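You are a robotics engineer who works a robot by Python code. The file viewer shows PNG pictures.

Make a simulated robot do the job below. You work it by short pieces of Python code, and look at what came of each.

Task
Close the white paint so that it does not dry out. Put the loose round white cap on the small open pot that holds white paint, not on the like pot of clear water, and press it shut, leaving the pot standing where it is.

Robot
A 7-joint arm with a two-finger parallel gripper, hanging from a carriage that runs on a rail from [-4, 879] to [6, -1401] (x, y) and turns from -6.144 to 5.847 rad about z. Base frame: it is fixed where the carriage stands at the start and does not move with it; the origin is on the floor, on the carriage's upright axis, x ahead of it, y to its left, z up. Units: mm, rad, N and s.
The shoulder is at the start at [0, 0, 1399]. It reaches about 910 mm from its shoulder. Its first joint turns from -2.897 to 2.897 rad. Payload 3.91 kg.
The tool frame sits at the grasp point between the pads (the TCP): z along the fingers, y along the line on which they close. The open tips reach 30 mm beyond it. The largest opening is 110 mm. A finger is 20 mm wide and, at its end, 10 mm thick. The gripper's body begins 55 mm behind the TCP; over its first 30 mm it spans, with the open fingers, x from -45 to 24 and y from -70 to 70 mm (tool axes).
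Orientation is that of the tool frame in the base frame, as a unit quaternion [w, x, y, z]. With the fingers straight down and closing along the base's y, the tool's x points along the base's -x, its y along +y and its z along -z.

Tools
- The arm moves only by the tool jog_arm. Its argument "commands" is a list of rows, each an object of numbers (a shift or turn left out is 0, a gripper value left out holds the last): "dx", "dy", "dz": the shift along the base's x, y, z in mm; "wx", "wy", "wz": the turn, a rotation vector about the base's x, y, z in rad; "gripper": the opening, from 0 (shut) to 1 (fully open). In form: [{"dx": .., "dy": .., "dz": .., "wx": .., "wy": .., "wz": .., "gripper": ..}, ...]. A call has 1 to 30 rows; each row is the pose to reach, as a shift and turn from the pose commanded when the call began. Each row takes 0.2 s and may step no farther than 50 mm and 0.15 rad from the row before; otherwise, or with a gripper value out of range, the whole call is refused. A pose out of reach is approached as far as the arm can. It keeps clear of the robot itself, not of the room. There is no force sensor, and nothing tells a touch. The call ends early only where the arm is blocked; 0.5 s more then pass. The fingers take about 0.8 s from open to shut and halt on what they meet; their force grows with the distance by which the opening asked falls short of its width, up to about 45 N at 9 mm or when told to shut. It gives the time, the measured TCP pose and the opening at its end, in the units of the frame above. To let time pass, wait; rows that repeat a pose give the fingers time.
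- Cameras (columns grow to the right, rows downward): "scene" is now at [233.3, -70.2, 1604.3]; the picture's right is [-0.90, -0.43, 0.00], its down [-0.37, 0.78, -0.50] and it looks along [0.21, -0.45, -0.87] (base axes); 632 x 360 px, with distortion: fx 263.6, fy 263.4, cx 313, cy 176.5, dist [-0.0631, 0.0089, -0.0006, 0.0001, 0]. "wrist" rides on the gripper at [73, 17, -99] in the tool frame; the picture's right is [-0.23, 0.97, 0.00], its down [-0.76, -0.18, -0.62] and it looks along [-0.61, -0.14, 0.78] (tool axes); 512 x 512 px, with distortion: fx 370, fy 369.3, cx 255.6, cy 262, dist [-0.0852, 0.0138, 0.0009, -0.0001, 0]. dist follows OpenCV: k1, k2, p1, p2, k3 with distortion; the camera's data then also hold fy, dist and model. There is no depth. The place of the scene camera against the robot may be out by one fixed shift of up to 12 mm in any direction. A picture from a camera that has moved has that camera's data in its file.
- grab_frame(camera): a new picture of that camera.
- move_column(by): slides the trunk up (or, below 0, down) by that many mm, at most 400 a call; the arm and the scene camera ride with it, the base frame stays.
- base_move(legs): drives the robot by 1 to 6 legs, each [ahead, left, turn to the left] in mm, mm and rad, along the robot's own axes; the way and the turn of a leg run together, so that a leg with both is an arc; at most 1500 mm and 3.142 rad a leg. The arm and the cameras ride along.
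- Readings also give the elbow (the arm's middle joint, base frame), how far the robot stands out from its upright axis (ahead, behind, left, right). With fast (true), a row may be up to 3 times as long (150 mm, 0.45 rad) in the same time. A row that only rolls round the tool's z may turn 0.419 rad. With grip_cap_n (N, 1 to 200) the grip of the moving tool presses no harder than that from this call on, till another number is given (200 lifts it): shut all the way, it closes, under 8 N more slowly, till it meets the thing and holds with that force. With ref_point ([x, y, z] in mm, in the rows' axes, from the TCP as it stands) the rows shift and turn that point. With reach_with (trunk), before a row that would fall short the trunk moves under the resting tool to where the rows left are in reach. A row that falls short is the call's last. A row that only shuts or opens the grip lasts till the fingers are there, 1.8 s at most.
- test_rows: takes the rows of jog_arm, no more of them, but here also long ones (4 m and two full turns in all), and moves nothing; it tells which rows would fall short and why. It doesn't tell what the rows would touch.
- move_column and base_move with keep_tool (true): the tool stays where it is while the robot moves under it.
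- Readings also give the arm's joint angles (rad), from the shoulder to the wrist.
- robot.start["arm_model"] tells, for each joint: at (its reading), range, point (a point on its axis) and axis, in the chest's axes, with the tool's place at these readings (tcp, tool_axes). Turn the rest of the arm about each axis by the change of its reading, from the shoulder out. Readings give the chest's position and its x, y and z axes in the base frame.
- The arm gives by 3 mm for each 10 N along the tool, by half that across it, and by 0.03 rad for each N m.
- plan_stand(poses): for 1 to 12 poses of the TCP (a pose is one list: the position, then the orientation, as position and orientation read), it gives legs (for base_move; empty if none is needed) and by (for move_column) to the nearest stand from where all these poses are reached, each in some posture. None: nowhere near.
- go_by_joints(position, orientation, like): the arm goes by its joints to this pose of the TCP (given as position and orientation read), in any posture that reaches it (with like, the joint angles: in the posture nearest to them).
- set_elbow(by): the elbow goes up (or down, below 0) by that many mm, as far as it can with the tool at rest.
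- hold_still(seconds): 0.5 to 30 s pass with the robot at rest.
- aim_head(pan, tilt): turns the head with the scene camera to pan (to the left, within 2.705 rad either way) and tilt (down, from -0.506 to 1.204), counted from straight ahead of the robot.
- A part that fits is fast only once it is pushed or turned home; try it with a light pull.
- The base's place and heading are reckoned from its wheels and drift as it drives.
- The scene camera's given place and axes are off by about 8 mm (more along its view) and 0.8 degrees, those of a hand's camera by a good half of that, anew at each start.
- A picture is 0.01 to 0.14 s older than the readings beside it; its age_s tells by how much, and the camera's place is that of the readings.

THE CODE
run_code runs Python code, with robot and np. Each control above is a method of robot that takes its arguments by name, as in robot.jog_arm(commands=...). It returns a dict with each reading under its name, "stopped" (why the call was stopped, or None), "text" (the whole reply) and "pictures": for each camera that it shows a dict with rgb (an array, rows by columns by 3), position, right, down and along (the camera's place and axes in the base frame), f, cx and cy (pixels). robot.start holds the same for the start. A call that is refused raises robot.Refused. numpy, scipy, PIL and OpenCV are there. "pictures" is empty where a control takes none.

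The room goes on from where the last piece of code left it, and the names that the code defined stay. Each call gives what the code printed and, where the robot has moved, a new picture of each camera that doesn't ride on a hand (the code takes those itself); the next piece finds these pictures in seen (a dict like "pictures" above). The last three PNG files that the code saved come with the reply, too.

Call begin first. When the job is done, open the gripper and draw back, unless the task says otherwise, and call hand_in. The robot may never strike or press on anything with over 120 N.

Request:
begin()

```text
The code runs in /workdir/runs/start0.
time: 0.0
position: [105.4, -514.0, 1096.0]
orientation: [0.0, 0.0, 1.0, 0.0]
gripper_width: 110.1
joint angles: [0.572, 1.112, 1.377, 1.632, -1.115, -1.772, -2.11]
elbow: [251.9, -206.3, 1247.8]
trunk travel left (down, up): [-402.0, 178.0]
robot x, y, heading: [-1.0, -0.4, -0.001]
stands out: [334.0, 98.0, 98.0, 585.0]
chest position: [-0.4, -0.1, 1400.8]
chest axes: [[1.0, 0.0, 0.0], [0.0, 1.0, 0.0], [0.0, 0.0, 1.0]]
head pan, tilt: [-1.127, 1.049]
at 0 s; pictures: scene
```

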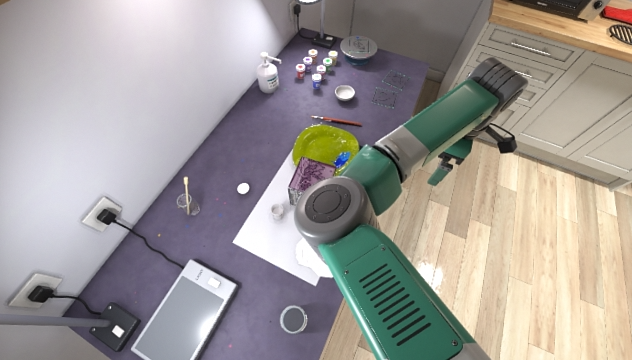

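```python
from PIL import Image
import cv2
print(robot.start.keys())
for k,v in robot.start.items():
    if k!='pictures': print(k,v)
p=robot.start['pictures']['scene']
print({k:v for k,v in p.items() if k!='rgb'})
im=Image.fromarray(p['rgb']).resize((1896,1080),Image.LANCZOS); im.save('s0.png')
w=robot.grab_frame(camera='wrist')
print(w.keys())
pw=w['pictures']['wrist']
print({k:v for k,v in pw.items() if k!='rgb'})
Image.fromarray(pw['rgb']).save('w0.png')
```

```text
dict_keys(['stopped', 'text', 'time', 'position', 'orientation', 'gripper_width', 'joint angles', 'elbow', 'trunk travel left (down, up)', 'robot x, y, heading', 'stands out', 'chest position', 'chest axes', 'head pan, tilt', 'pictures', 'arm_model'])
stopped None
text time: 0.0
position: [105.4, -514.0, 1096.0]
orientation: [0.0, 0.0, 1.0, 0.0]
gripper_width: 110.1
joint angles: [0.572, 1.112, 1.377, 1.632, -1.115, -1.772, -2.11]
elbow: [251.9, -206.3, 1247.8]
trunk travel left (down, up): [-402.0, 178.0]
robot x, y, heading: [-1.0, -0.4, -0.001]
stands out: [334.0, 98.0, 98.0, 585.0]
chest position: [-0.4, -0.1, 1400.8]
chest axes: [[1.0, 0.0, 0.0], [0.0, 1.0, 0.0], [0.0, 0.0, 1.0]]
head pan, tilt: [-1.127, 1.049]
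time 0.0
position [105.4, -514.0, 1096.0]
orientation [0.0, 0.0, 1.0, 0.0]
gripper_width 110.1
joint angles [0.572, 1.112, 1.377, 1.632, -1.115, -1.772, -2.11]
elbow [251.9, -206.3, 1247.8]
trunk travel left (down, up) [-402.0, 178.0]
robot x, y, heading [-1.0, -0.4, -0.001]
stands out [334.0, 98.0, 98.0, 585.0]
chest position [-0.4, -0.1, 1400.8]
chest axes [[1.0, 0.0, 0.0], [0.0, 1.0, 0.0], [0.0, 0.0, 1.0]]
head pan, tilt [-1.127, 1.049]
arm_model {'at': [0.5716, 1.11265, 1.37689, 1.63136, -1.11527, -1.77151, -2.1108], 'range': [[-2.86234, 2.86234], [-1.15192, 2.16421], [-2.56563, 2.56563], [0.03491, 2.56563], [-2.86234, 2.86234], [-2.00713, 2.00713], [-3.00197, 3.00197]], 'point': [[0.0, 0.0, 102.8], [0.0, 0.0, 0.0], [80.5, -51.8, -47.2], [251.0, -205.2, -150.8], [222.6, -318.0, -145.0], [104.6, -514.8, -98.4], [104.6, -514.8, -168.4]], 'axis': [[0.0, 0.0, -1.0], [-0.541, -0.841, 0.0], [0.7543, -0.4852, -0.4423], [-0.4692, 0.0728, -0.8801], [-0.504, -0.8404, 0.1992], [-0.8576, 0.5143, -0.0001], [0.0002, 0.0001, -1.0]], 'slides': [False, False, False, False, False, False, False], 'tcp': [104.6, -514.8, -303.4], 'tool_axes': [[-1.0, 0.0002, -0.0002], [0.0002, 1.0, 0.0001], [0.0002, 0.0001, -1.0]]}
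{'position': array([ 233.3,  -70.2, 1604.3]), 'right': array([-0.9035, -0.4287,  0.    ]), 'down': array([-0.3718,  0.7835, -0.4979]), 'along': array([ 0.2134, -0.4498, -0.8672]), 'f': 263.6, 'cx': 313.0, 'cy': 176.5, 'fy': 263.4, 'dist': array([-0.0631,  0.0089, -0.0006,  0.0001,  0.    ]), 'model': 'radial', 'age_s': 0.034}
dict_keys(['stopped', 'text', 'taken', 'pictures'])
{'position': array([  30.4, -496.8, 1195. ]), 'right': array([2.271e-01, 9.739e-01, 3.000e-04]), 'down': array([ 0.7618, -0.1778,  0.6228]), 'along': array([ 0.6066, -0.1412, -0.7824]), 'f': 370.0, 'cx': 255.6, 'cy': 262.0, 'fy': 369.3, 'dist': array([-0.0852,  0.0138,  0.0009, -0.0001,  0.    ]), 'model': 'radial', 'age_s': 0.037}
at 0 s; pictures: s0.png, w0.png
```

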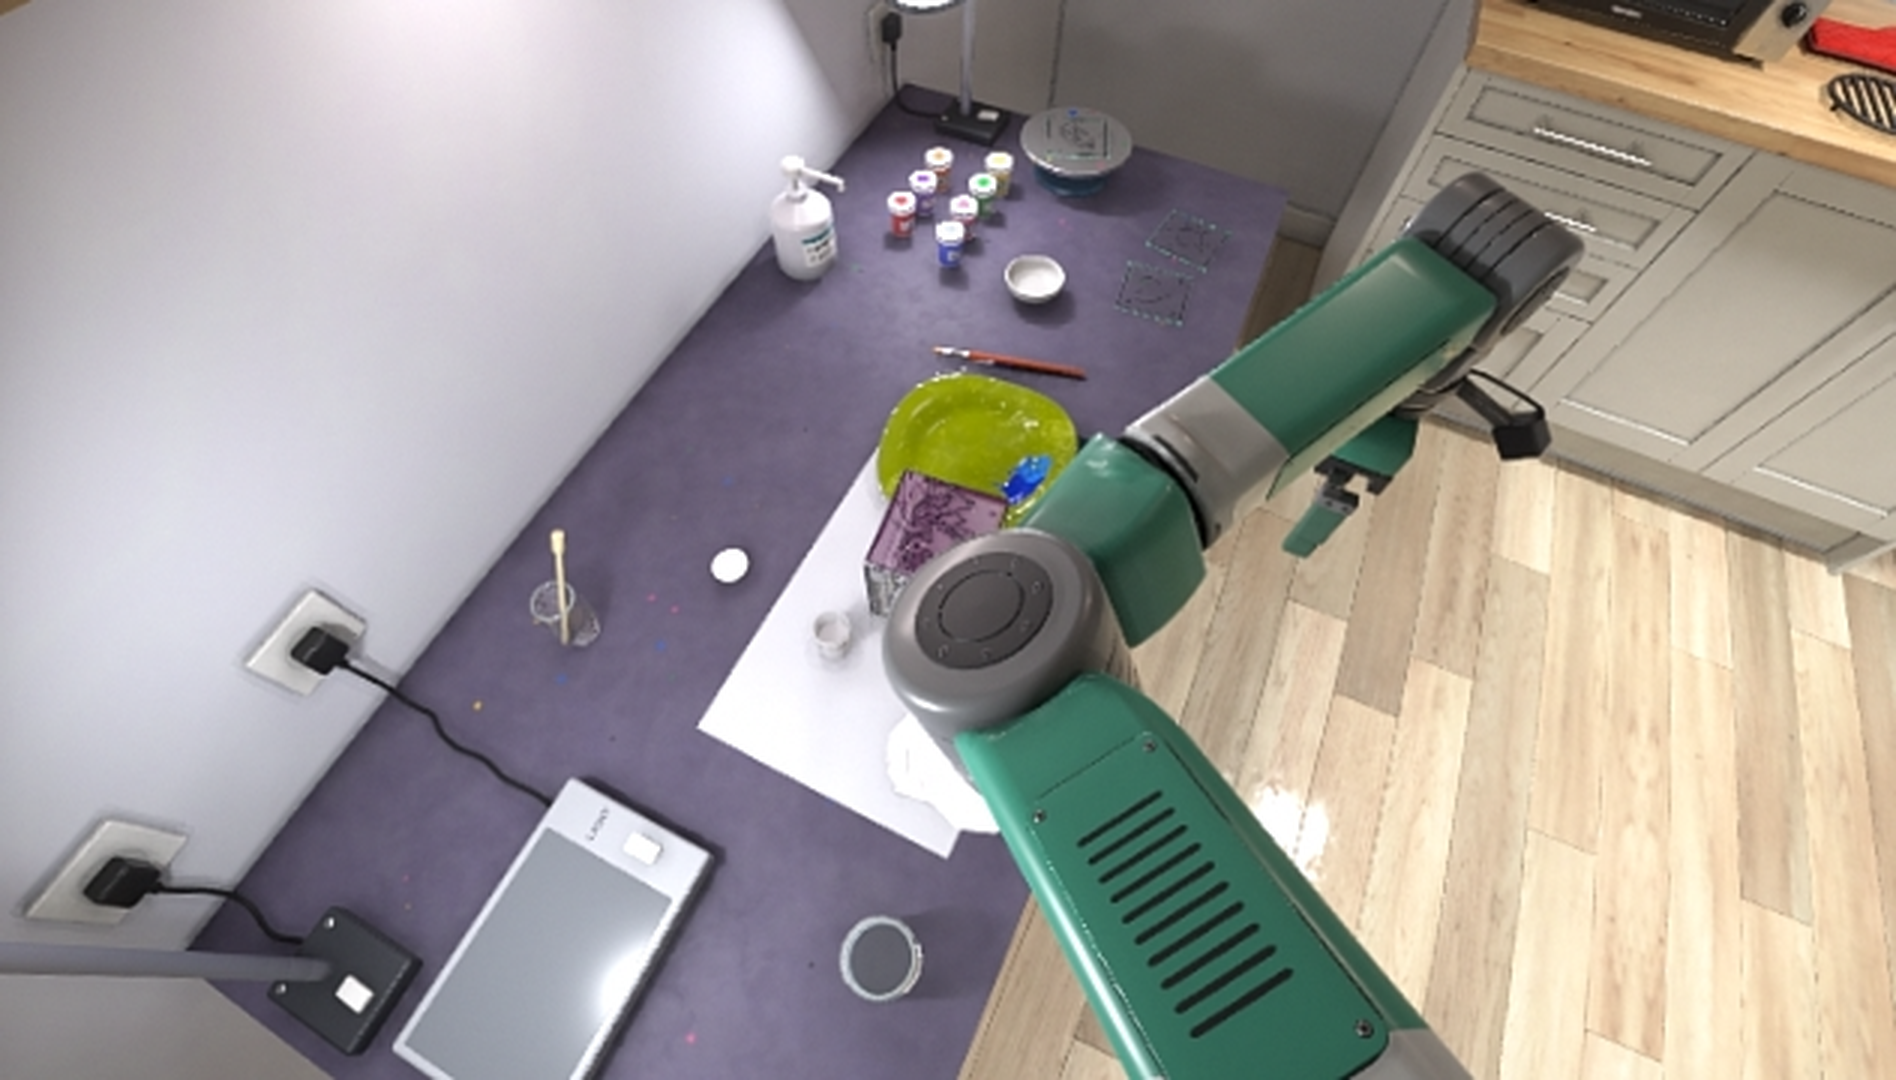

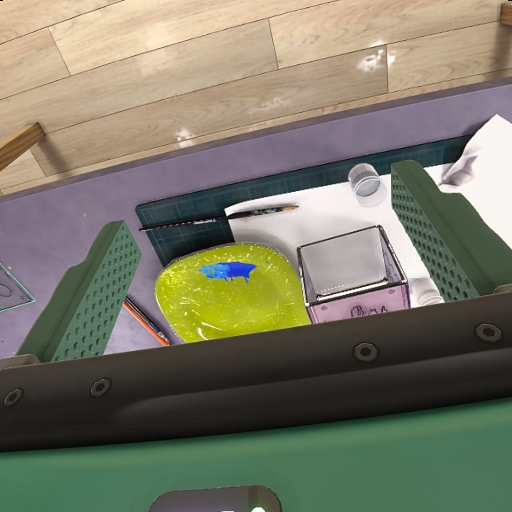

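```python
from scipy.spatial.transform import Rotation as R
def K(p): return np.array([[p['f'],0,p['cx']],[0,p['fy'],p['cy']],[0,0,1]])
def ray(p,u,v):
    n=cv2.undistortPoints(np.array([[[u,v]]],float),K(p),np.array(p['dist']))[0,0]
    d=p['right']*n[0]+p['down']*n[1]+p['along']
    return np.array(p['position']),d/np.linalg.norm(d)
def onz(p,u,v,z):
    o,d=ray(p,u,v); return o+d*(z-o[2])/d[2]
def proj(p,X):
    X=np.atleast_2d(np.array(X,float))-p['position']
    c=np.stack([X@p['right'],X@p['down'],X@p['along']],1)
    return cv2.projectPoints(c,np.zeros(3),np.zeros(3),K(p),np.array(p['dist']))[0][:,0]
def tri(obs):
    A=np.zeros((3,3));b=np.zeros(3);rs=[]
    for p,u,v in obs:
        o,d=ray(p,u,v);M=np.eye(3)-np.outer(d,d);A+=M;b+=M@o;rs.append((o,M))
    X=np.linalg.solve(A,b)
    return X,[round(float(np.linalg.norm(M@(X-o))),1) for o,M in rs]
def crop(p,name,box=None,s=3):
    im=Image.fromarray(p['rgb'])
    if box: im=im.crop(box)
    im.resize((im.width*s,im.height*s),Image.BICUBIC).save(name)
ps=p
print(tri([(ps,1085/3,374/3),(pw,126,302)]))
print(tri([(ps,1025/3,478/3),(pw,230,270)]))
print(tri([(ps,831/3,632/3),(pw,428,296)]))
for z in (740,760,780,800):
    print(z,onz(ps,243,188,z),onz(ps,277,213,z),onz(pw,366,186,z))
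crop(pw,'w0.png',(256,100,512,356),4)
```

```text
(array([ 354.75328113, -767.30582606,  817.1085127 ]), [2.5, 2.5])
(array([ 371.93950581, -617.71892613,  765.44186417]), [2.6, 2.6])
(array([ 486.23851318, -323.41296198,  778.75690565]), [3.8, 3.8])
740 [ 659.23247814 -362.83301664  740.        ] [ 496.77651491 -330.70168117  740.        ] [ 288.03915758 -402.07871903  740.        ]
760 [ 649.3763523  -356.06145545  760.        ] [ 490.67963848 -324.67364273  760.        ] [ 276.71435945 -406.24229182  760.        ]
780 [ 639.52022646 -349.28989427  780.        ] [ 484.58276205 -318.64560429  780.        ] [ 265.38956131 -410.40586461  780.        ]
800 [ 629.66410062 -342.51833308  800.        ] [ 478.48588562 -312.61756585  800.        ] [ 254.06476318 -414.5694374   800.        ]
at 0 s; pictures: w0.png
```

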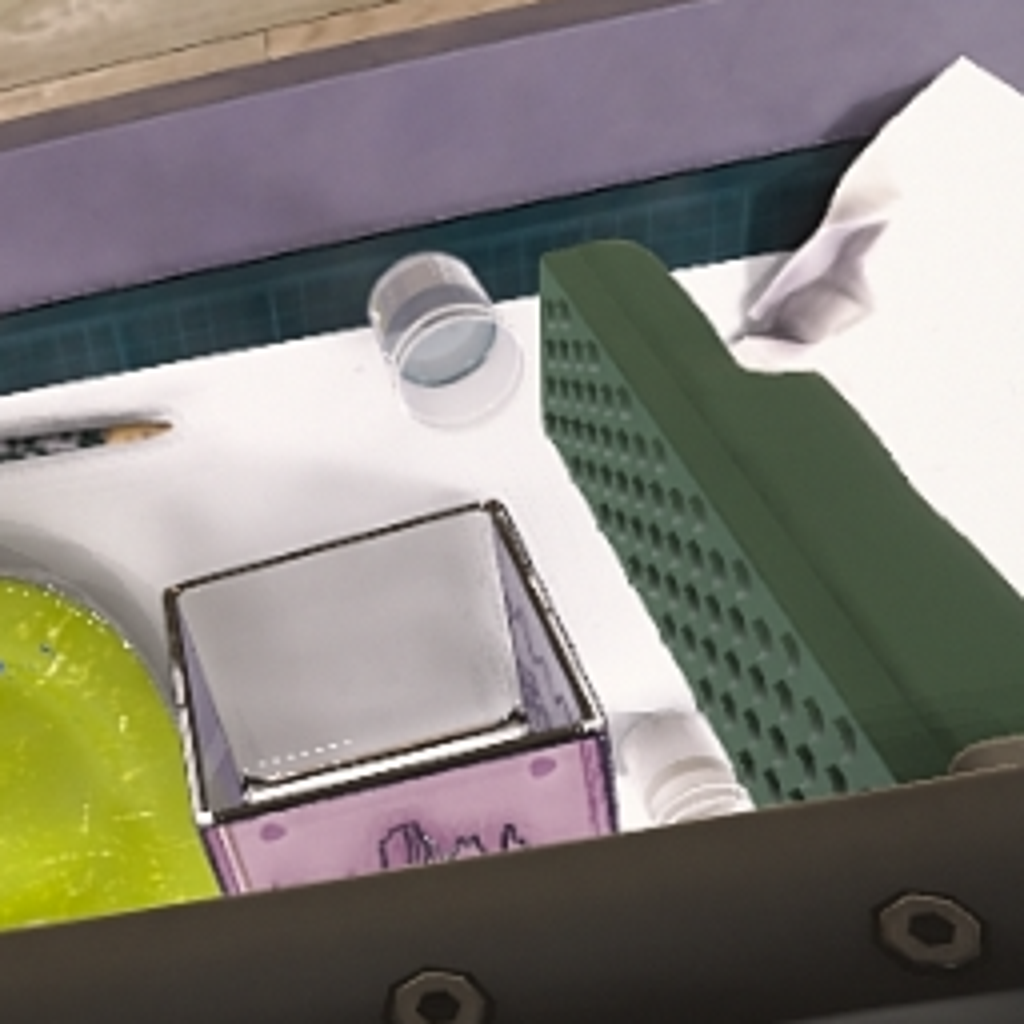

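```python
r=robot.aim_head(pan=-0.3,tilt=0.6)
print(r['text'])
a=robot.grab_frame(camera='scene')['pictures']['scene']; crop(a,'a.png',s=2)
r=robot.aim_head(pan=-0.5,tilt=1.0)
b=robot.grab_frame(camera='scene')['pictures']['scene']; crop(b,'b.png',s=3)
```

```text
time: 1.6
position: [105.4, -514.0, 1096.0]
orientation: [0.0, 0.0, 1.0, 0.0]
gripper_width: 110.1
joint angles: [0.572, 1.112, 1.377, 1.632, -1.115, -1.772, -2.11]
elbow: [251.9, -206.3, 1247.8]
trunk travel left (down, up): [-402.0, 178.0]
robot x, y, heading: [-1.0, -0.4, -0.001]
stands out: [334.0, 98.0, 98.0, 585.0]
chest position: [-0.4, -0.1, 1400.8]
chest axes: [[1.0, 0.0, 0.0], [0.0, 1.0, 0.0], [0.0, 0.0, 1.0]]
head pan, tilt: [-0.3, 0.602]
at 3 s; pictures: scene, a.png, b.png
```

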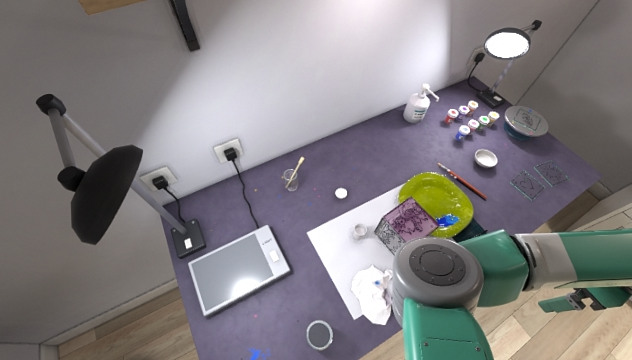

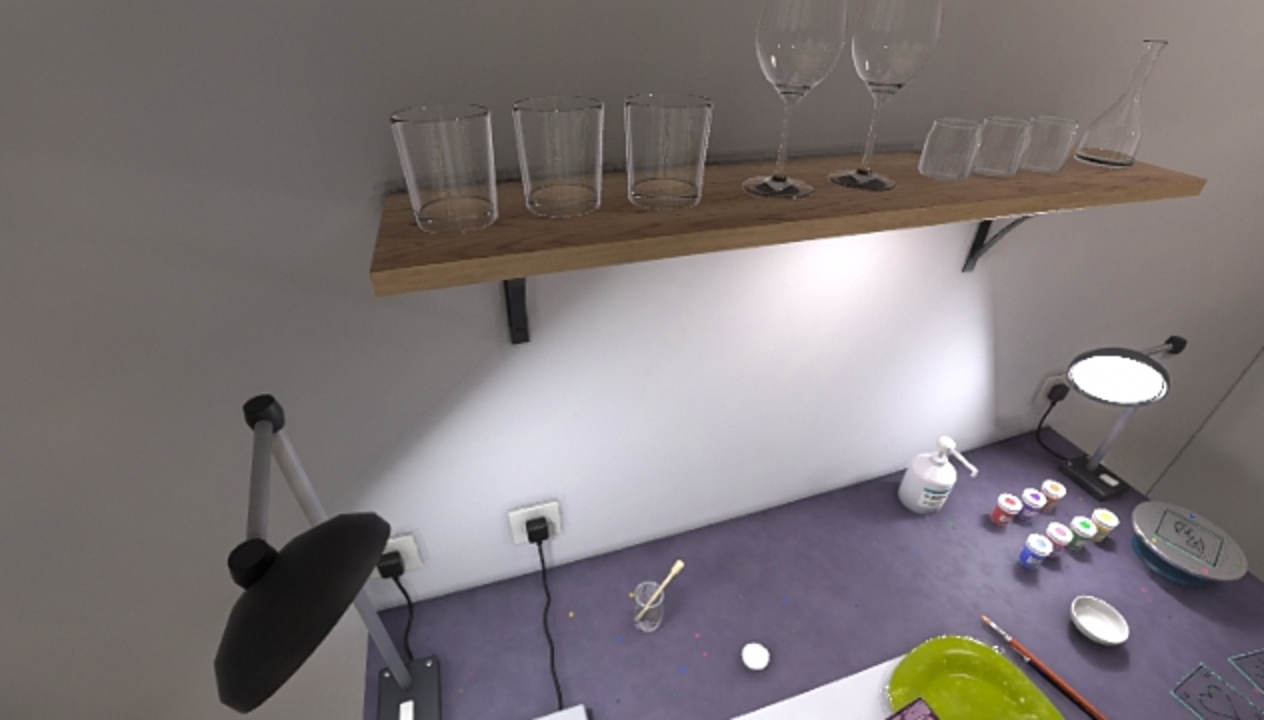

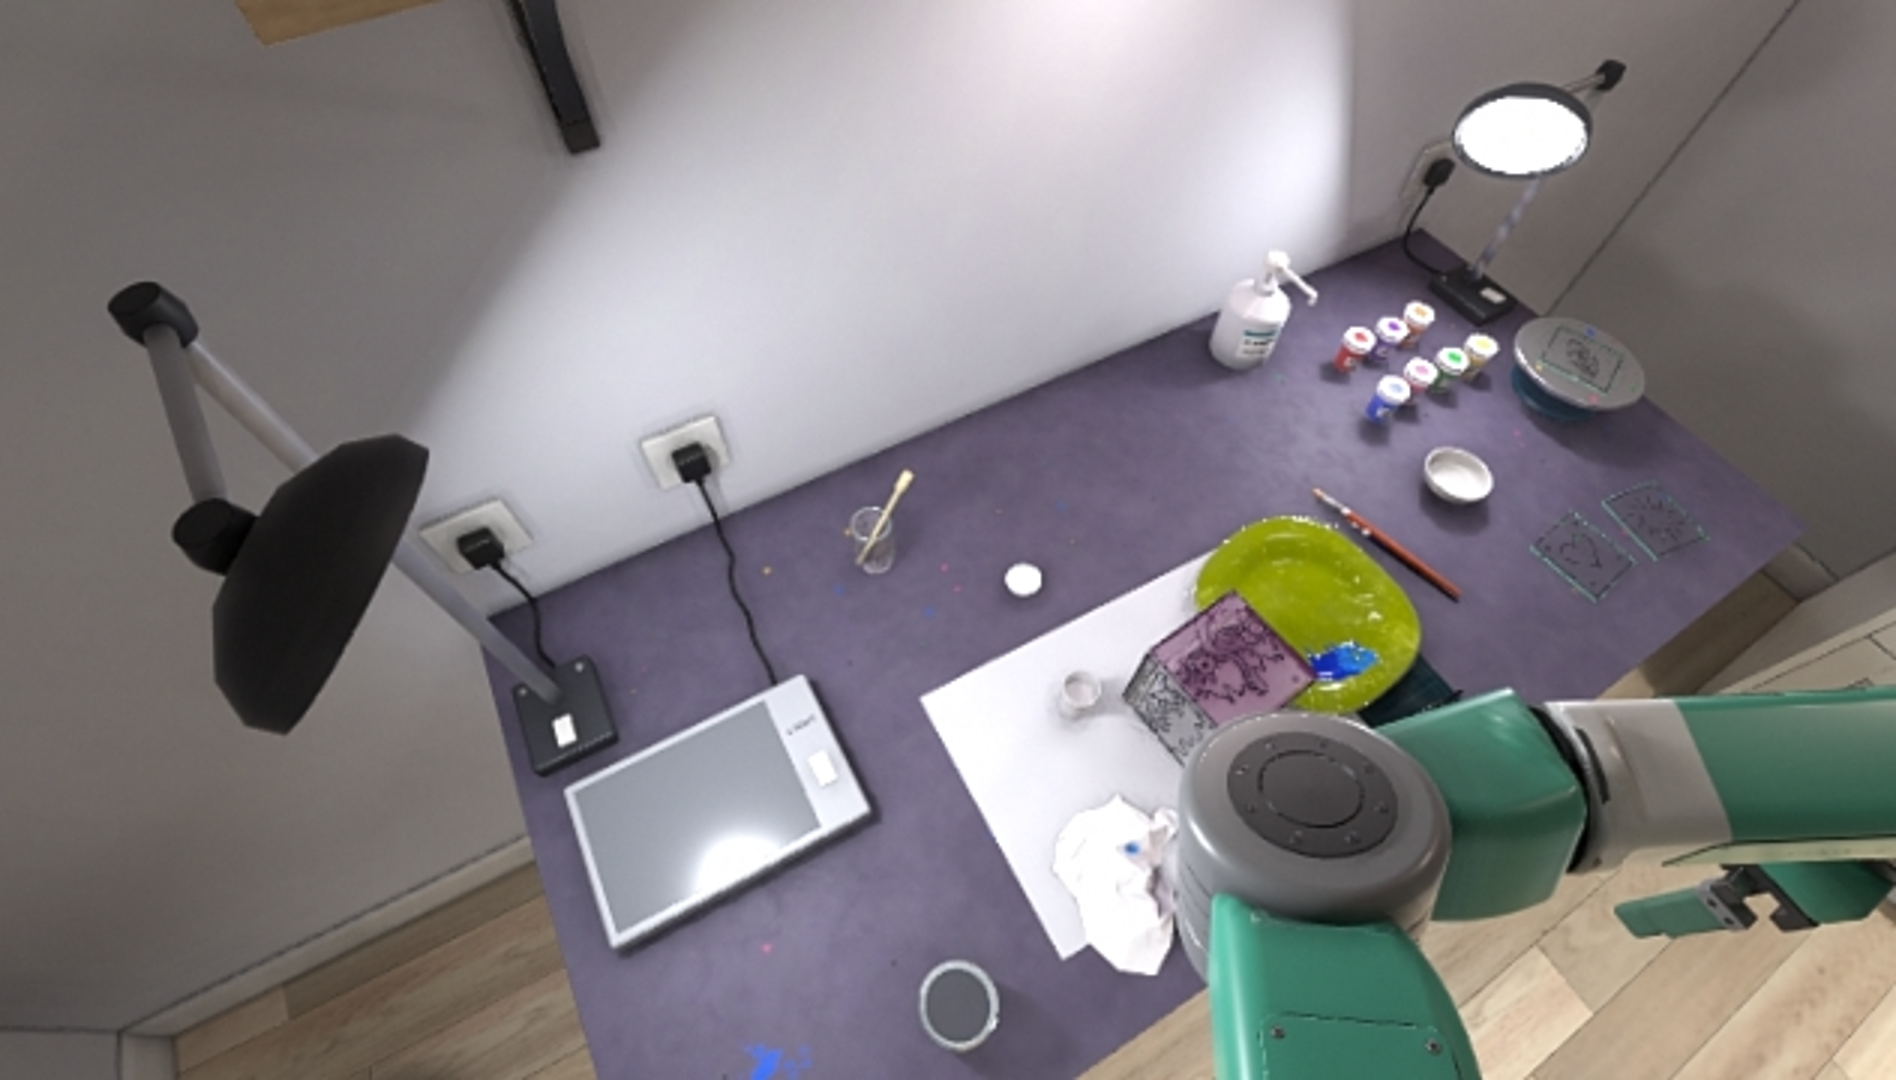

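```python
S={'last':robot.start}
def quatR(q): return R.from_quat([q[1],q[2],q[3],q[0]])
def Rq(r):
    q=r.as_quat(); return [q[3],q[0],q[1],q[2]]
R0=quatR([0,0,1,0])
cmd={'p':np.array(robot.start['position'],float),'R':R0}
def rows_to(P,Rt=None,step=25,astep=0.1,g=None):
    dp=np.array(P,float)-cmd['p']; w=((Rt if Rt is not None else cmd['R'])*cmd['R'].inv()).as_rotvec()
    n=max(1,int(np.ceil(max(np.linalg.norm(dp)/step,np.linalg.norm(w)/astep))))
    rows=[]
    for i in range(1,n+1):
        t=i/n; r=dict(dx=float(dp[0]*t),dy=float(dp[1]*t),dz=float(dp[2]*t),wx=float(w[0]*t),wy=float(w[1]*t),wz=float(w[2]*t))
        if g is not None: r['gripper']=g
        rows.append(r)
    return rows
def go(P,Rt=None,step=25,astep=0.1,g=None,quiet=False,**kw):
    rows=rows_to(P,Rt,step,astep,g); assert len(rows)<=30,len(rows)
    r=robot.jog_arm(commands=rows,**kw)
    cmd['p']=np.array(P,float)
    if Rt is not None: cmd['R']=Rt
    S['last']=r
    if not quiet or r['stopped']: print('stopped',r['stopped'],'pos',r['position'],'q',r['orientation'],'w',r['gripper_width'],'elbow',r['elbow'],'j',r['joint angles'])
    return r
def wrist(): return robot.grab_frame(camera='wrist')['pictures']['wrist']
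def scene(): return robot.grab_frame(camera='scene')['pictures']['scene']
for P in [(400,-330,1050),(490,-325,800),(650,-355,770)]:
    print(robot.test_rows(commands=[rows_to(P)[-1]])['text'])
print(robot.plan_stand(poses=[[490,-325,800,0,0,1,0],[650,-355,770,0,0,1,0]])['text'])
```

```text
every row is in reach
would fall short: row 1 (row 1: the arm is stretched; short by 5.0 mm and 0.0 rad; the last pose is in reach with the trunk moved by -150.0 mm; with reach_with the robot looks for a place from which the rows are in reach)
would fall short: row 1 (row 1: the arm is stretched; short by 207.0 mm and 0.0 rad; no clear posture reaches the last pose from here; with reach_with the robot looks for a place from which the rows are in reach)
legs: [[0.9, -221.1, 0.0]]
by: -400.0
at 3 s; pictures: scene
```

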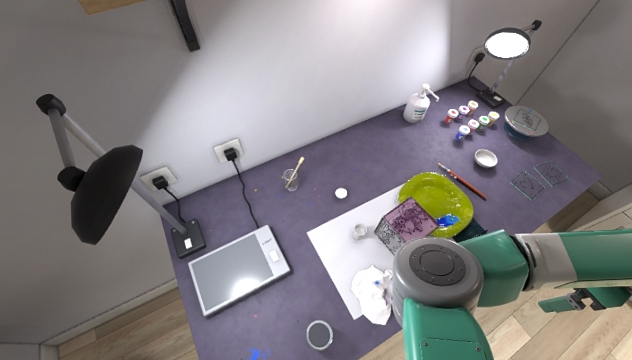

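```python
print('lamp tip',tri([(a,240/2,712/2),(b,285/3,732/3)]), tri([(a,385/2,522/2),(b,427/3,450/3)]))
print('lamp base',onz(b,565/3,715/3,770))
print('shelf', a['position'], onz(a,372/2,268/2,1400), onz(b,245/3,20/3,1400))
r=go((380,-400,1090))
w1=wrist(); crop(w1,'w.png',s=2)
```

```text
lamp tip (array([ 489.21299731,  153.71839224, 1298.34221796]), [0.7, 0.7]) (array([ 606.99948364,   71.60966502, 1306.14039698]), [1.2, 1.2])
lamp base [729.62447237 185.93658586 770.        ]
shelf [ 302.1  -31.7 1646.3] [ 886.1154589    80.75206548 1400.        ] [ 915.17432441   91.64689605 1400.        ]
stopped None pos [379.4, -400.8, 1089.7] q [-0.001, 0.001, 1.0, 0.0] w 110.1 elbow [327.5, -61.3, 1262.0] j [0.07, 1.159, 1.396, 1.506, -1.147, -1.705, -1.511]
at 6 s; pictures: scene, w.png
```

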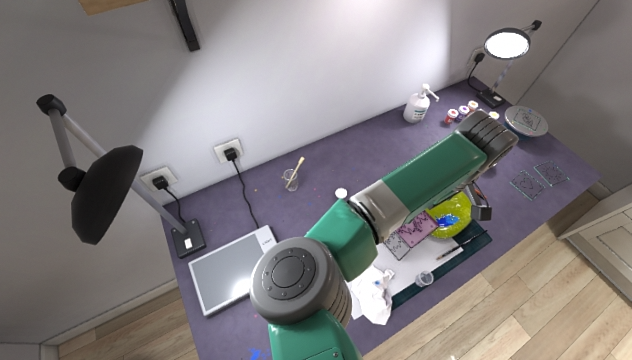

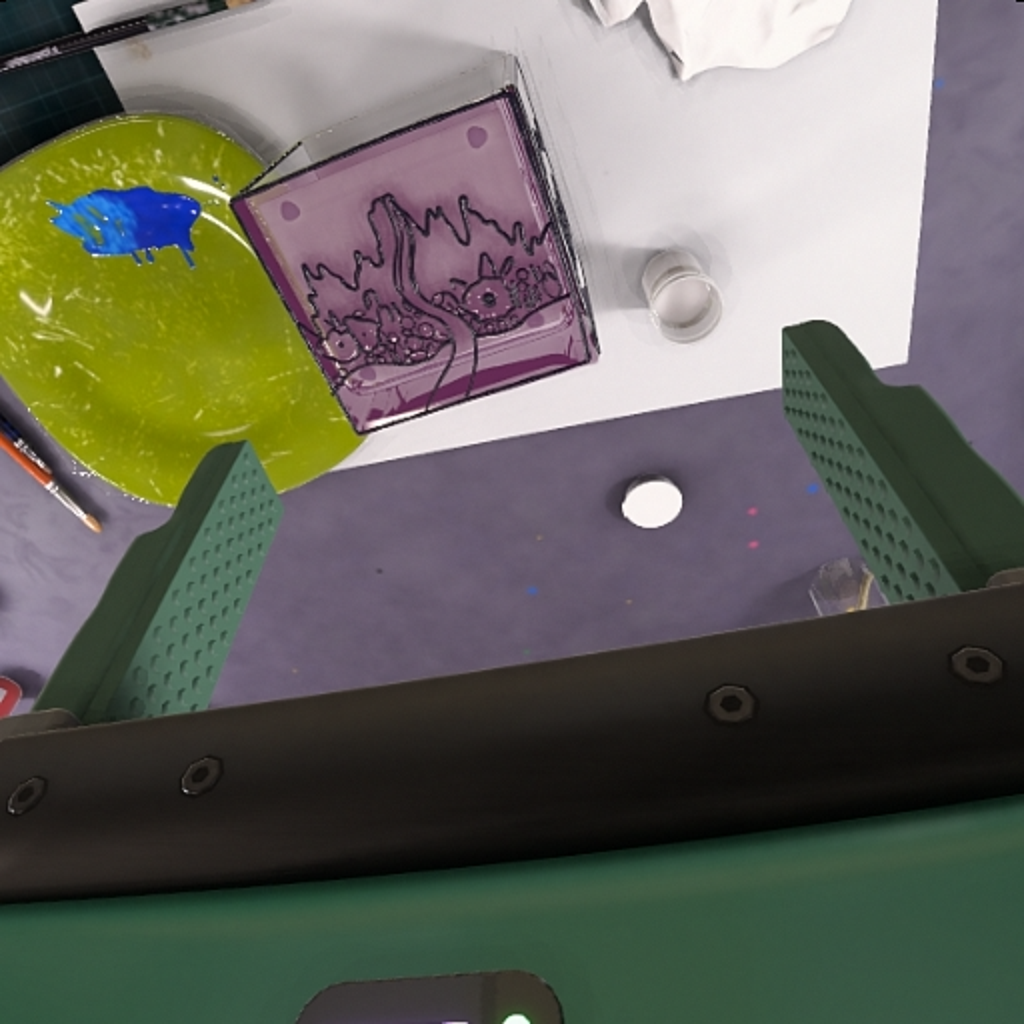

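```python
print('cap',tri([(w1,326,251),(b,1023/3,579/3),(ps,730/3,565/3)]))
print('pot rim',tri([(w1,343,151),(b,1080/3,690/3),(ps,831/3,630/3)]))
r=robot.base_move(legs=[[0,-340,0]],keep_tool=True); print(r['text'])
r=robot.move_column(by=-200,keep_tool=True); print(r['text'])
r=robot.aim_head(pan=0,tilt=1.0)
```

```text
cap (array([ 645.22035744, -357.34494903,  756.09952193]), [0.6, 3.4, 4.0])
pot rim (array([ 481.15646252, -324.77495493,  793.45972044]), [1.0, 3.5, 4.5])
time: 12.8
position: [379.4, -397.5, 1089.0]
orientation: [0.0, 0.0, 1.0, 0.0]
gripper_width: 110.1
joint angles: [-0.96, 1.114, 1.634, 2.157, -1.152, -1.77, -1.169]
elbow: [212.0, -99.7, 1241.6]
trunk travel left (down, up): [-402.0, 178.0]
robot x, y, heading: [2.0, -333.9, -0.001]
stands out: [428.0, 99.0, 317.0, 131.0]
chest position: [0.4, -336.3, 1400.9]
chest axes: [[1.0, 0.0, 0.0], [0.0, 1.0, -0.0002], [0.0, 0.0002, 1.0]]
head pan, tilt: [-0.497, 0.998]
time: 16.4
position: [378.5, -396.2, 1089.5]
orientation: [0.0, 0.0, 1.0, 0.0]
gripper_width: 110.1
joint angles: [-0.813, 1.372, 1.171, 2.169, -1.628, -2.011, -1.328]
elbow: [268.1, -104.8, 1147.1]
trunk travel left (down, up): [-202.0, 378.0]
robot x, y, heading: [2.0, -333.9, -0.001]
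stands out: [424.0, 100.0, 311.0, 131.0]
chest position: [0.6, -335.5, 1201.3]
chest axes: [[1.0, 0.0, 0.0], [0.0, 1.0, 0.0], [0.0, 0.0, 1.0]]
head pan, tilt: [-0.497, 0.998]
at 18 s; pictures: scene
```

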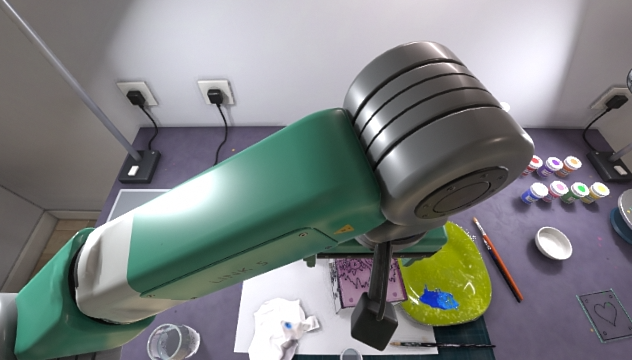

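```python
cmd['p']=np.array(r['position'],float); cmd['R']=quatR(r['orientation'])
r=go((420,-330,960),R0)
w2=wrist(); crop(w2,'w2.png',s=2)
r=go((520,-330,960),R0)
w3=wrist(); crop(w3,'w3.png',s=2)
for P in [(645,-357,770),(645,-357,860),(485,-325,800)]:
    print(robot.test_rows(commands=[rows_to(P)[-1]])['text'])
```

```text
stopped None pos [418.8, -329.1, 957.8] q [-0.001, 0.0, 1.0, 0.0] w 110.1 elbow [210.4, -51.2, 1150.3] j [-1.037, 1.433, 1.585, 2.077, -1.445, -1.625, -1.038]
stopped None pos [521.5, -331.1, 960.3] q [-0.002, 0.0, 1.0, 0.0] w 110.1 elbow [265.3, -101.8, 1157.1] j [-0.838, 1.443, 1.546, 1.681, -1.45, -1.613, -0.838]
every row is in reach
every row is in reach
every row is in reach
at 21 s; pictures: scene, w2.png, w3.png
```

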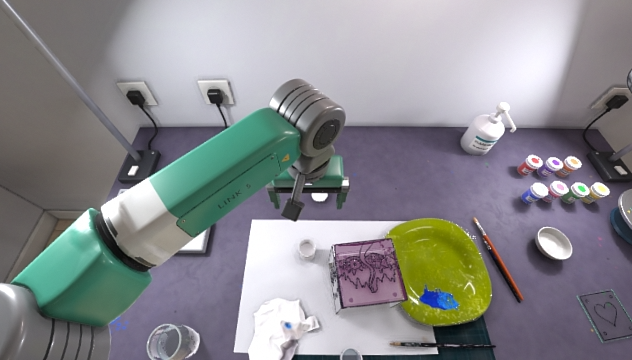

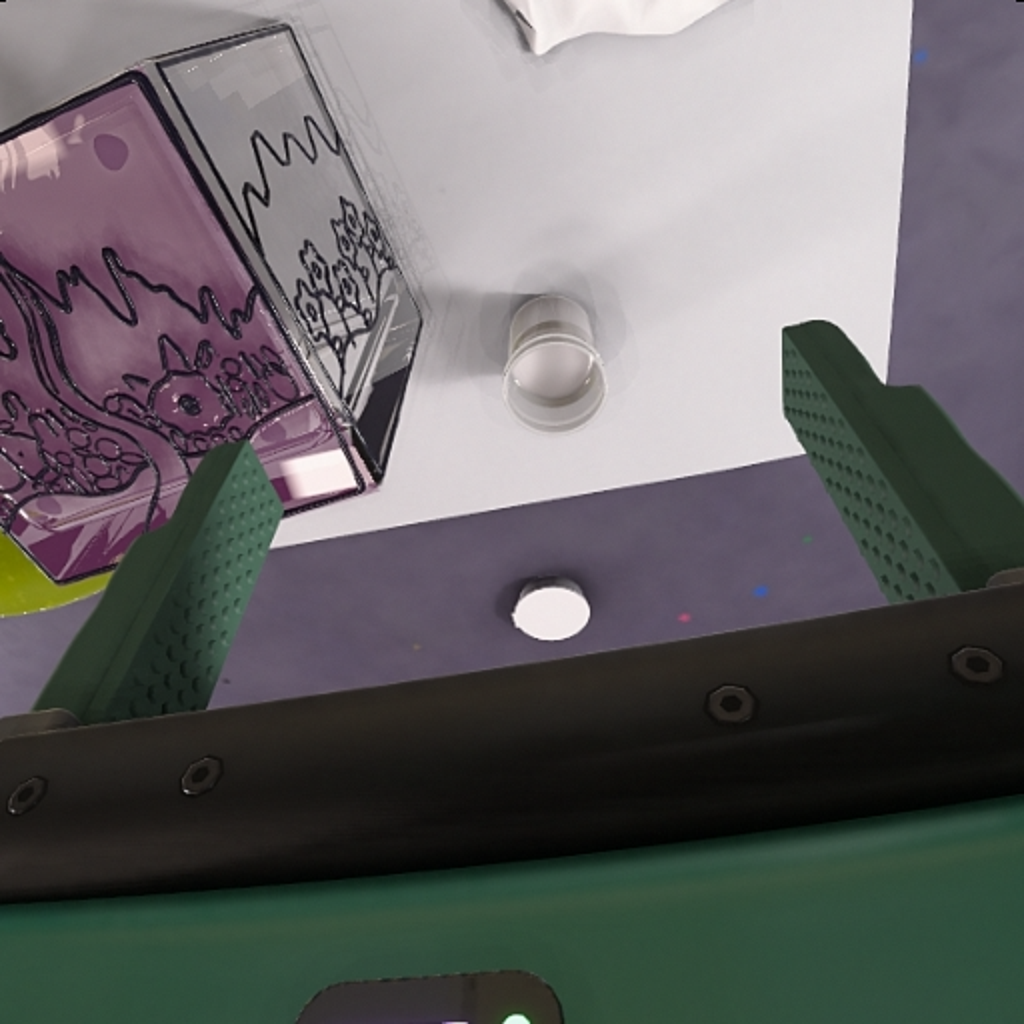

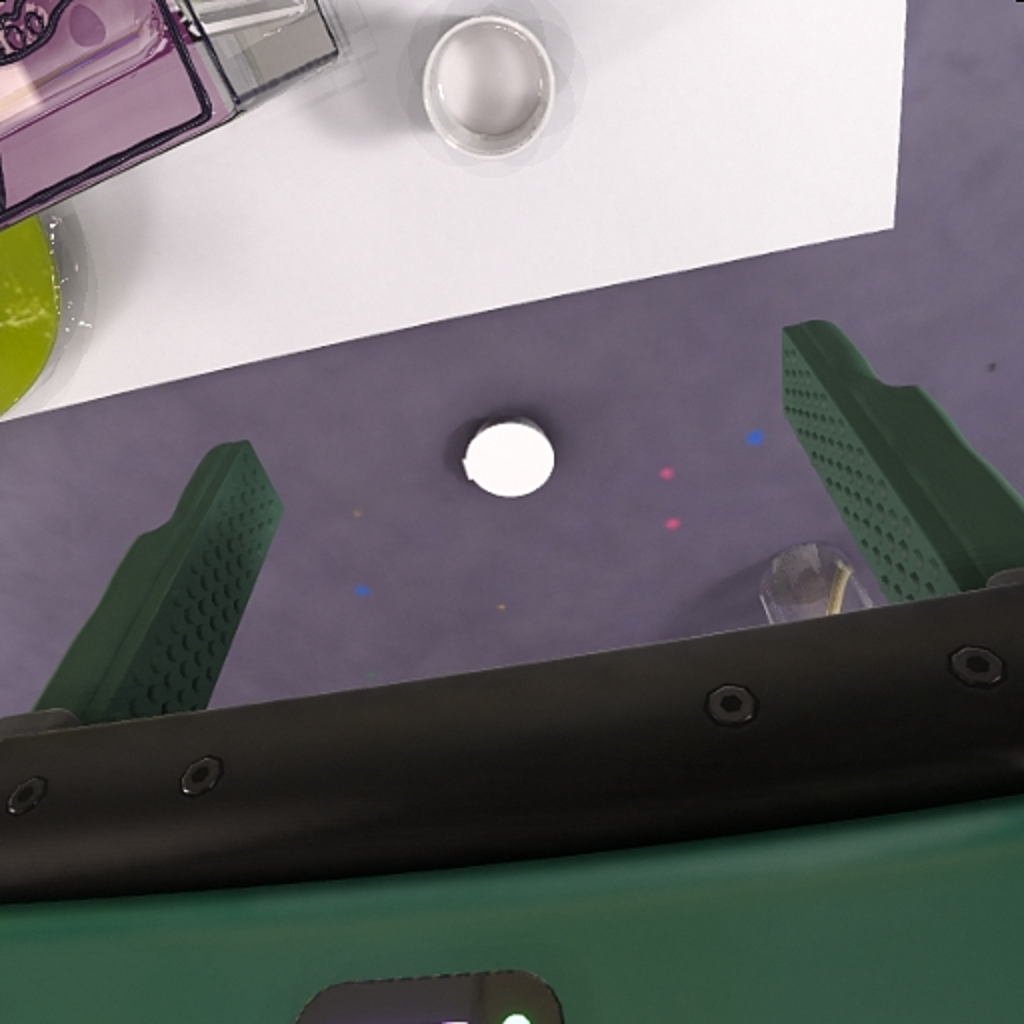

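```python
s3=seen['scene']
print('cap',tri([(w1,326,251),(w2,276,305.5),(w3,255,230)]))
print('pot',tri([(w1,343,151),(w2,277.5,191),(w3,244.5,43)]))
print('pink dot',tri([(w1,376.2,255.5),(w2,342.2,309),(w3,333.5,236.5)]))
print('blue dot',tri([(w1,406.2,244.5),(w2,380.2,296),(w3,377.7,219)]))
print('paper corner',tri([(w1,454,181),(w3,447,114)]))
print('box corner',tri([(w1,299.5,178),(w2,190,243),(w3,118,57)]))
print('box corner2',tri([(w1,259,44),(w2,75,32)]))
print('stick top',tri([(ps,557/3,535/3),(b,907/3,475/3),(a,680/2,563/2)]))
print('glass',onz(w3,407,295,757))
```

```text
cap (array([ 638.55668049, -358.33991267,  764.69927754]), [0.6, 0.2, 0.5])
pot (array([ 477.51510671, -327.08612969,  804.27649874]), [2.1, 1.5, 0.6])
pink dot (array([ 667.61570607, -285.89264902,  758.9556689 ]), [0.1, 0.4, 0.3])
blue dot (array([ 656.44435136, -242.26964428,  759.43612211]), [0.1, 0.4, 0.4])
paper corner (array([ 569.40481103, -179.31254278,  753.91727102]), [0.4, 0.4])
box corner (array([ 460.99937727, -379.51632075,  878.7261611 ]), [1.4, 1.0, 0.6])
box corner2 (array([ 344.49477493, -390.70944848,  881.48879319]), [0.7, 0.7])
stick top (array([ 707.47278544, -239.14035023,  970.76940105]), [1.6, 1.4, 0.4])
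glass [ 769.01155416 -210.83273903  757.        ]
at 21 s; pictures: none, as the robot has not moved
```

```python
def Ry(deg): return R.from_euler('z',deg,degrees=True)*R0
V=[w1,w2,w3]
def view(P,yaw):
    r=go(P,Ry(yaw),step=25,astep=0.14)
    robot.hold_still(seconds=0.5)
    w=wrist(); w['tcp']=r['position']; w['q']=r['orientation']; V.append(w); return w
view((560,-340,940),40)
view((560,-340,940),0)
view((560,-340,940),-45)
view((560,-340,940),-90)
def sheet(vs,name,cols=2,s=1):
    n=len(vs);rows=(n+cols-1)//cols
    im=Image.new('RGB',(512*cols,370*rows))
    for i,v in enumerate(vs): im.paste(Image.fromarray(v['rgb'][:370]),(512*(i%cols),370*(i//cols)))
    im.resize((int(im.width*s),int(im.height*s)),Image.BICUBIC).save(name)
sheet(V[3:],'sh.png',s=1.5)
```

```text
stopped None pos [559.4, -338.4, 939.2] q [-0.002, -0.343, 0.939, -0.001] w 110.1 elbow [286.3, -129.4, 1143.7] j [-0.737, 1.415, 1.541, 1.501, -1.419, -1.59, -1.461]
stopped None pos [560.0, -340.6, 938.9] q [-0.001, 0.001, 1.0, 0.0] w 110.1 elbow [286.7, -128.7, 1150.6] j [-0.735, 1.433, 1.56, 1.503, -1.435, -1.574, -0.764]
stopped None pos [561.8, -340.8, 940.0] q [-0.002, 0.384, 0.923, -0.001] w 110.1 elbow [290.9, -127.0, 1156.8] j [-0.731, 1.45, 1.583, 1.499, -1.454, -1.552, 0.017]
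stopped None pos [560.4, -339.7, 940.7] q [0.0, 0.708, 0.706, 0.002] w 110.1 elbow [288.4, -124.2, 1161.8] j [-0.737, 1.468, 1.606, 1.51, -1.468, -1.529, 0.796]
at 29 s; pictures: scene, sh.png
```

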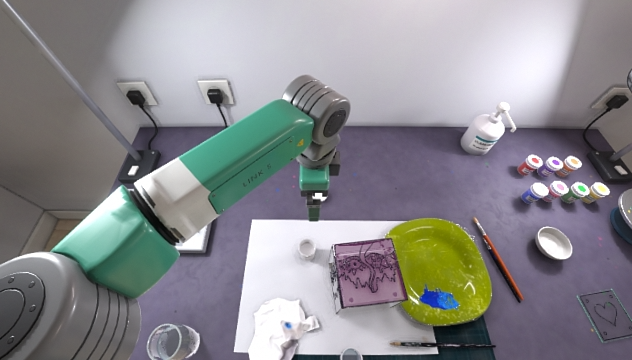

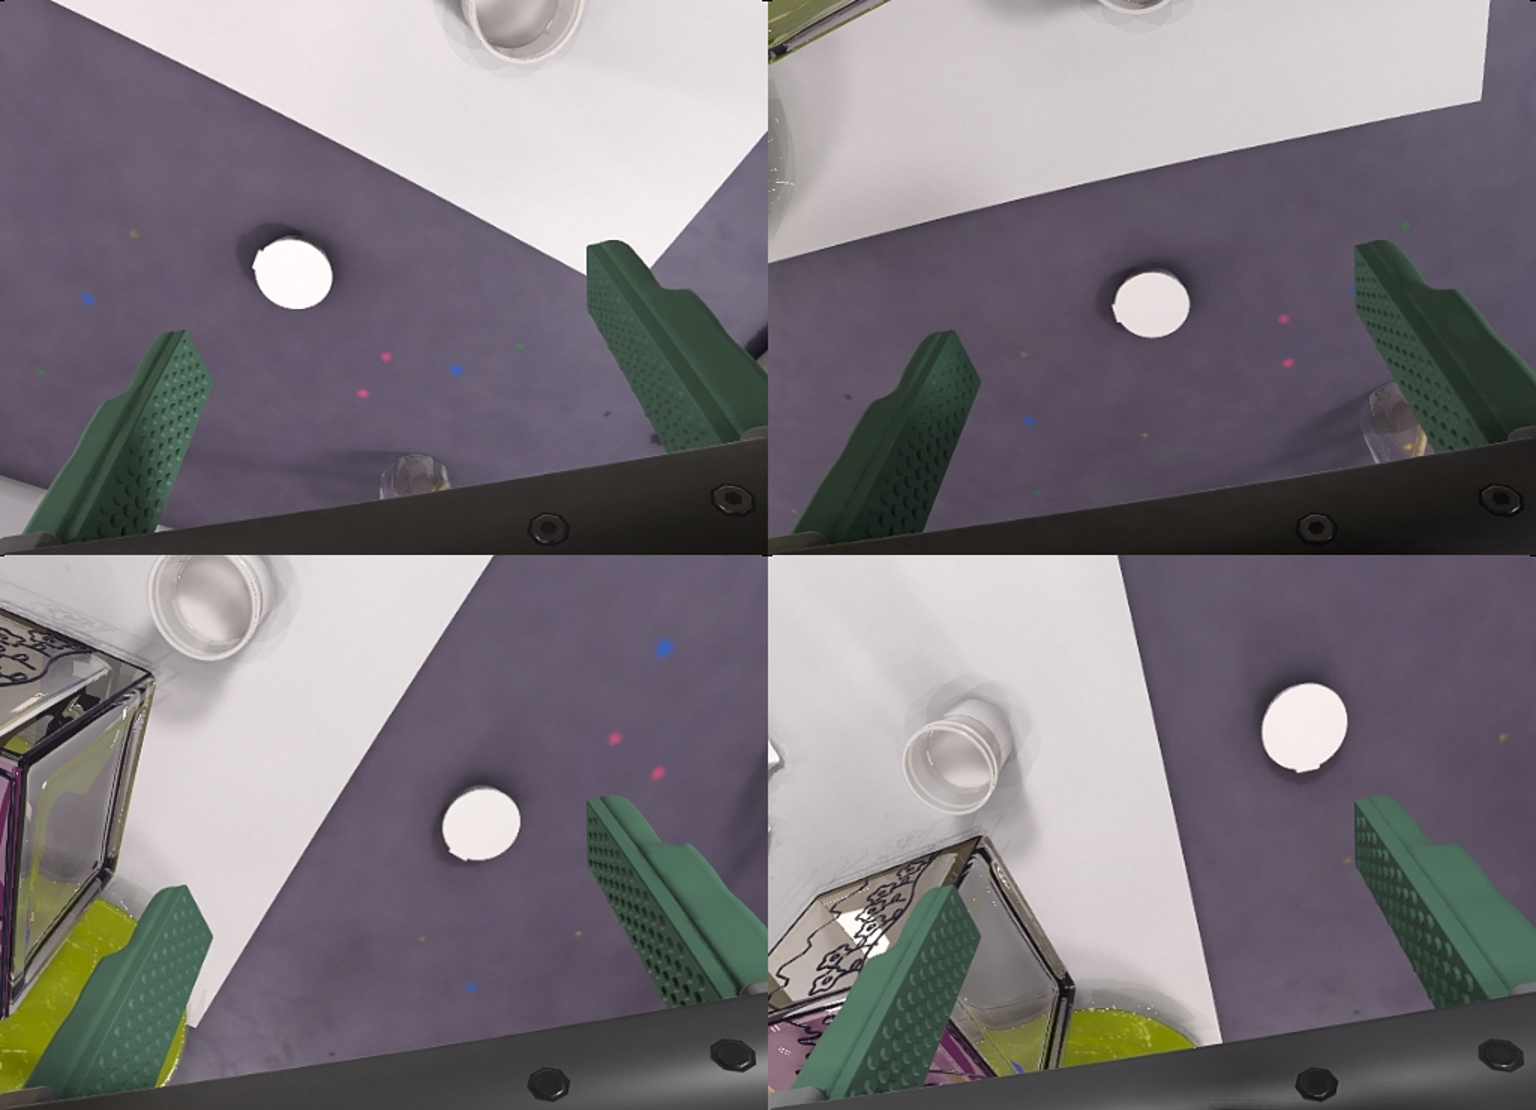

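```python
view((620,-362,880),-90)
view((620,-362,880),-45)
view((620,-362,880),0)
view((620,-362,880),50)
view((620,-362,880),90)
view((610,-362,830),0)
sheet(V[7:],'sh.png',cols=3,s=1.25)
```

```text
stopped None pos [622.4, -359.9, 880.1] q [0.0, 0.707, 0.707, 0.0] w 110.1 elbow [320.2, -192.0, 1132.4] j [-0.525, 1.389, 1.632, 1.129, -1.431, -1.44, 0.953]
stopped None pos [618.6, -361.9, 880.3] q [0.001, 0.382, 0.924, 0.001] w 110.1 elbow [321.0, -193.8, 1132.6] j [-0.529, 1.384, 1.621, 1.143, -1.419, -1.449, 0.155]
stopped None pos [621.4, -362.2, 878.6] q [0.0, -0.001, 1.0, 0.002] w 110.1 elbow [322.4, -192.9, 1126.0] j [-0.527, 1.354, 1.573, 1.138, -1.372, -1.48, -0.621]
stopped None pos [620.4, -363.9, 878.6] q [0.0, -0.423, 0.906, 0.002] w 110.1 elbow [318.8, -195.3, 1118.9] j [-0.525, 1.333, 1.536, 1.138, -1.34, -1.506, -1.491]
stopped None pos [620.2, -363.2, 878.6] q [0.001, 0.708, -0.707, -0.001] w 110.1 elbow [317.3, -197.4, 1111.3] j [-0.524, 1.319, 1.51, 1.134, -1.319, -1.524, -2.183]
stopped None pos [609.6, -363.1, 830.1] q [-0.001, 0.002, 1.0, 0.001] w 110.1 elbow [311.9, -195.0, 1102.1] j [-0.536, 1.293, 1.628, 1.133, -1.34, -1.407, -0.62]
at 43 s; pictures: scene, sh.png
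```

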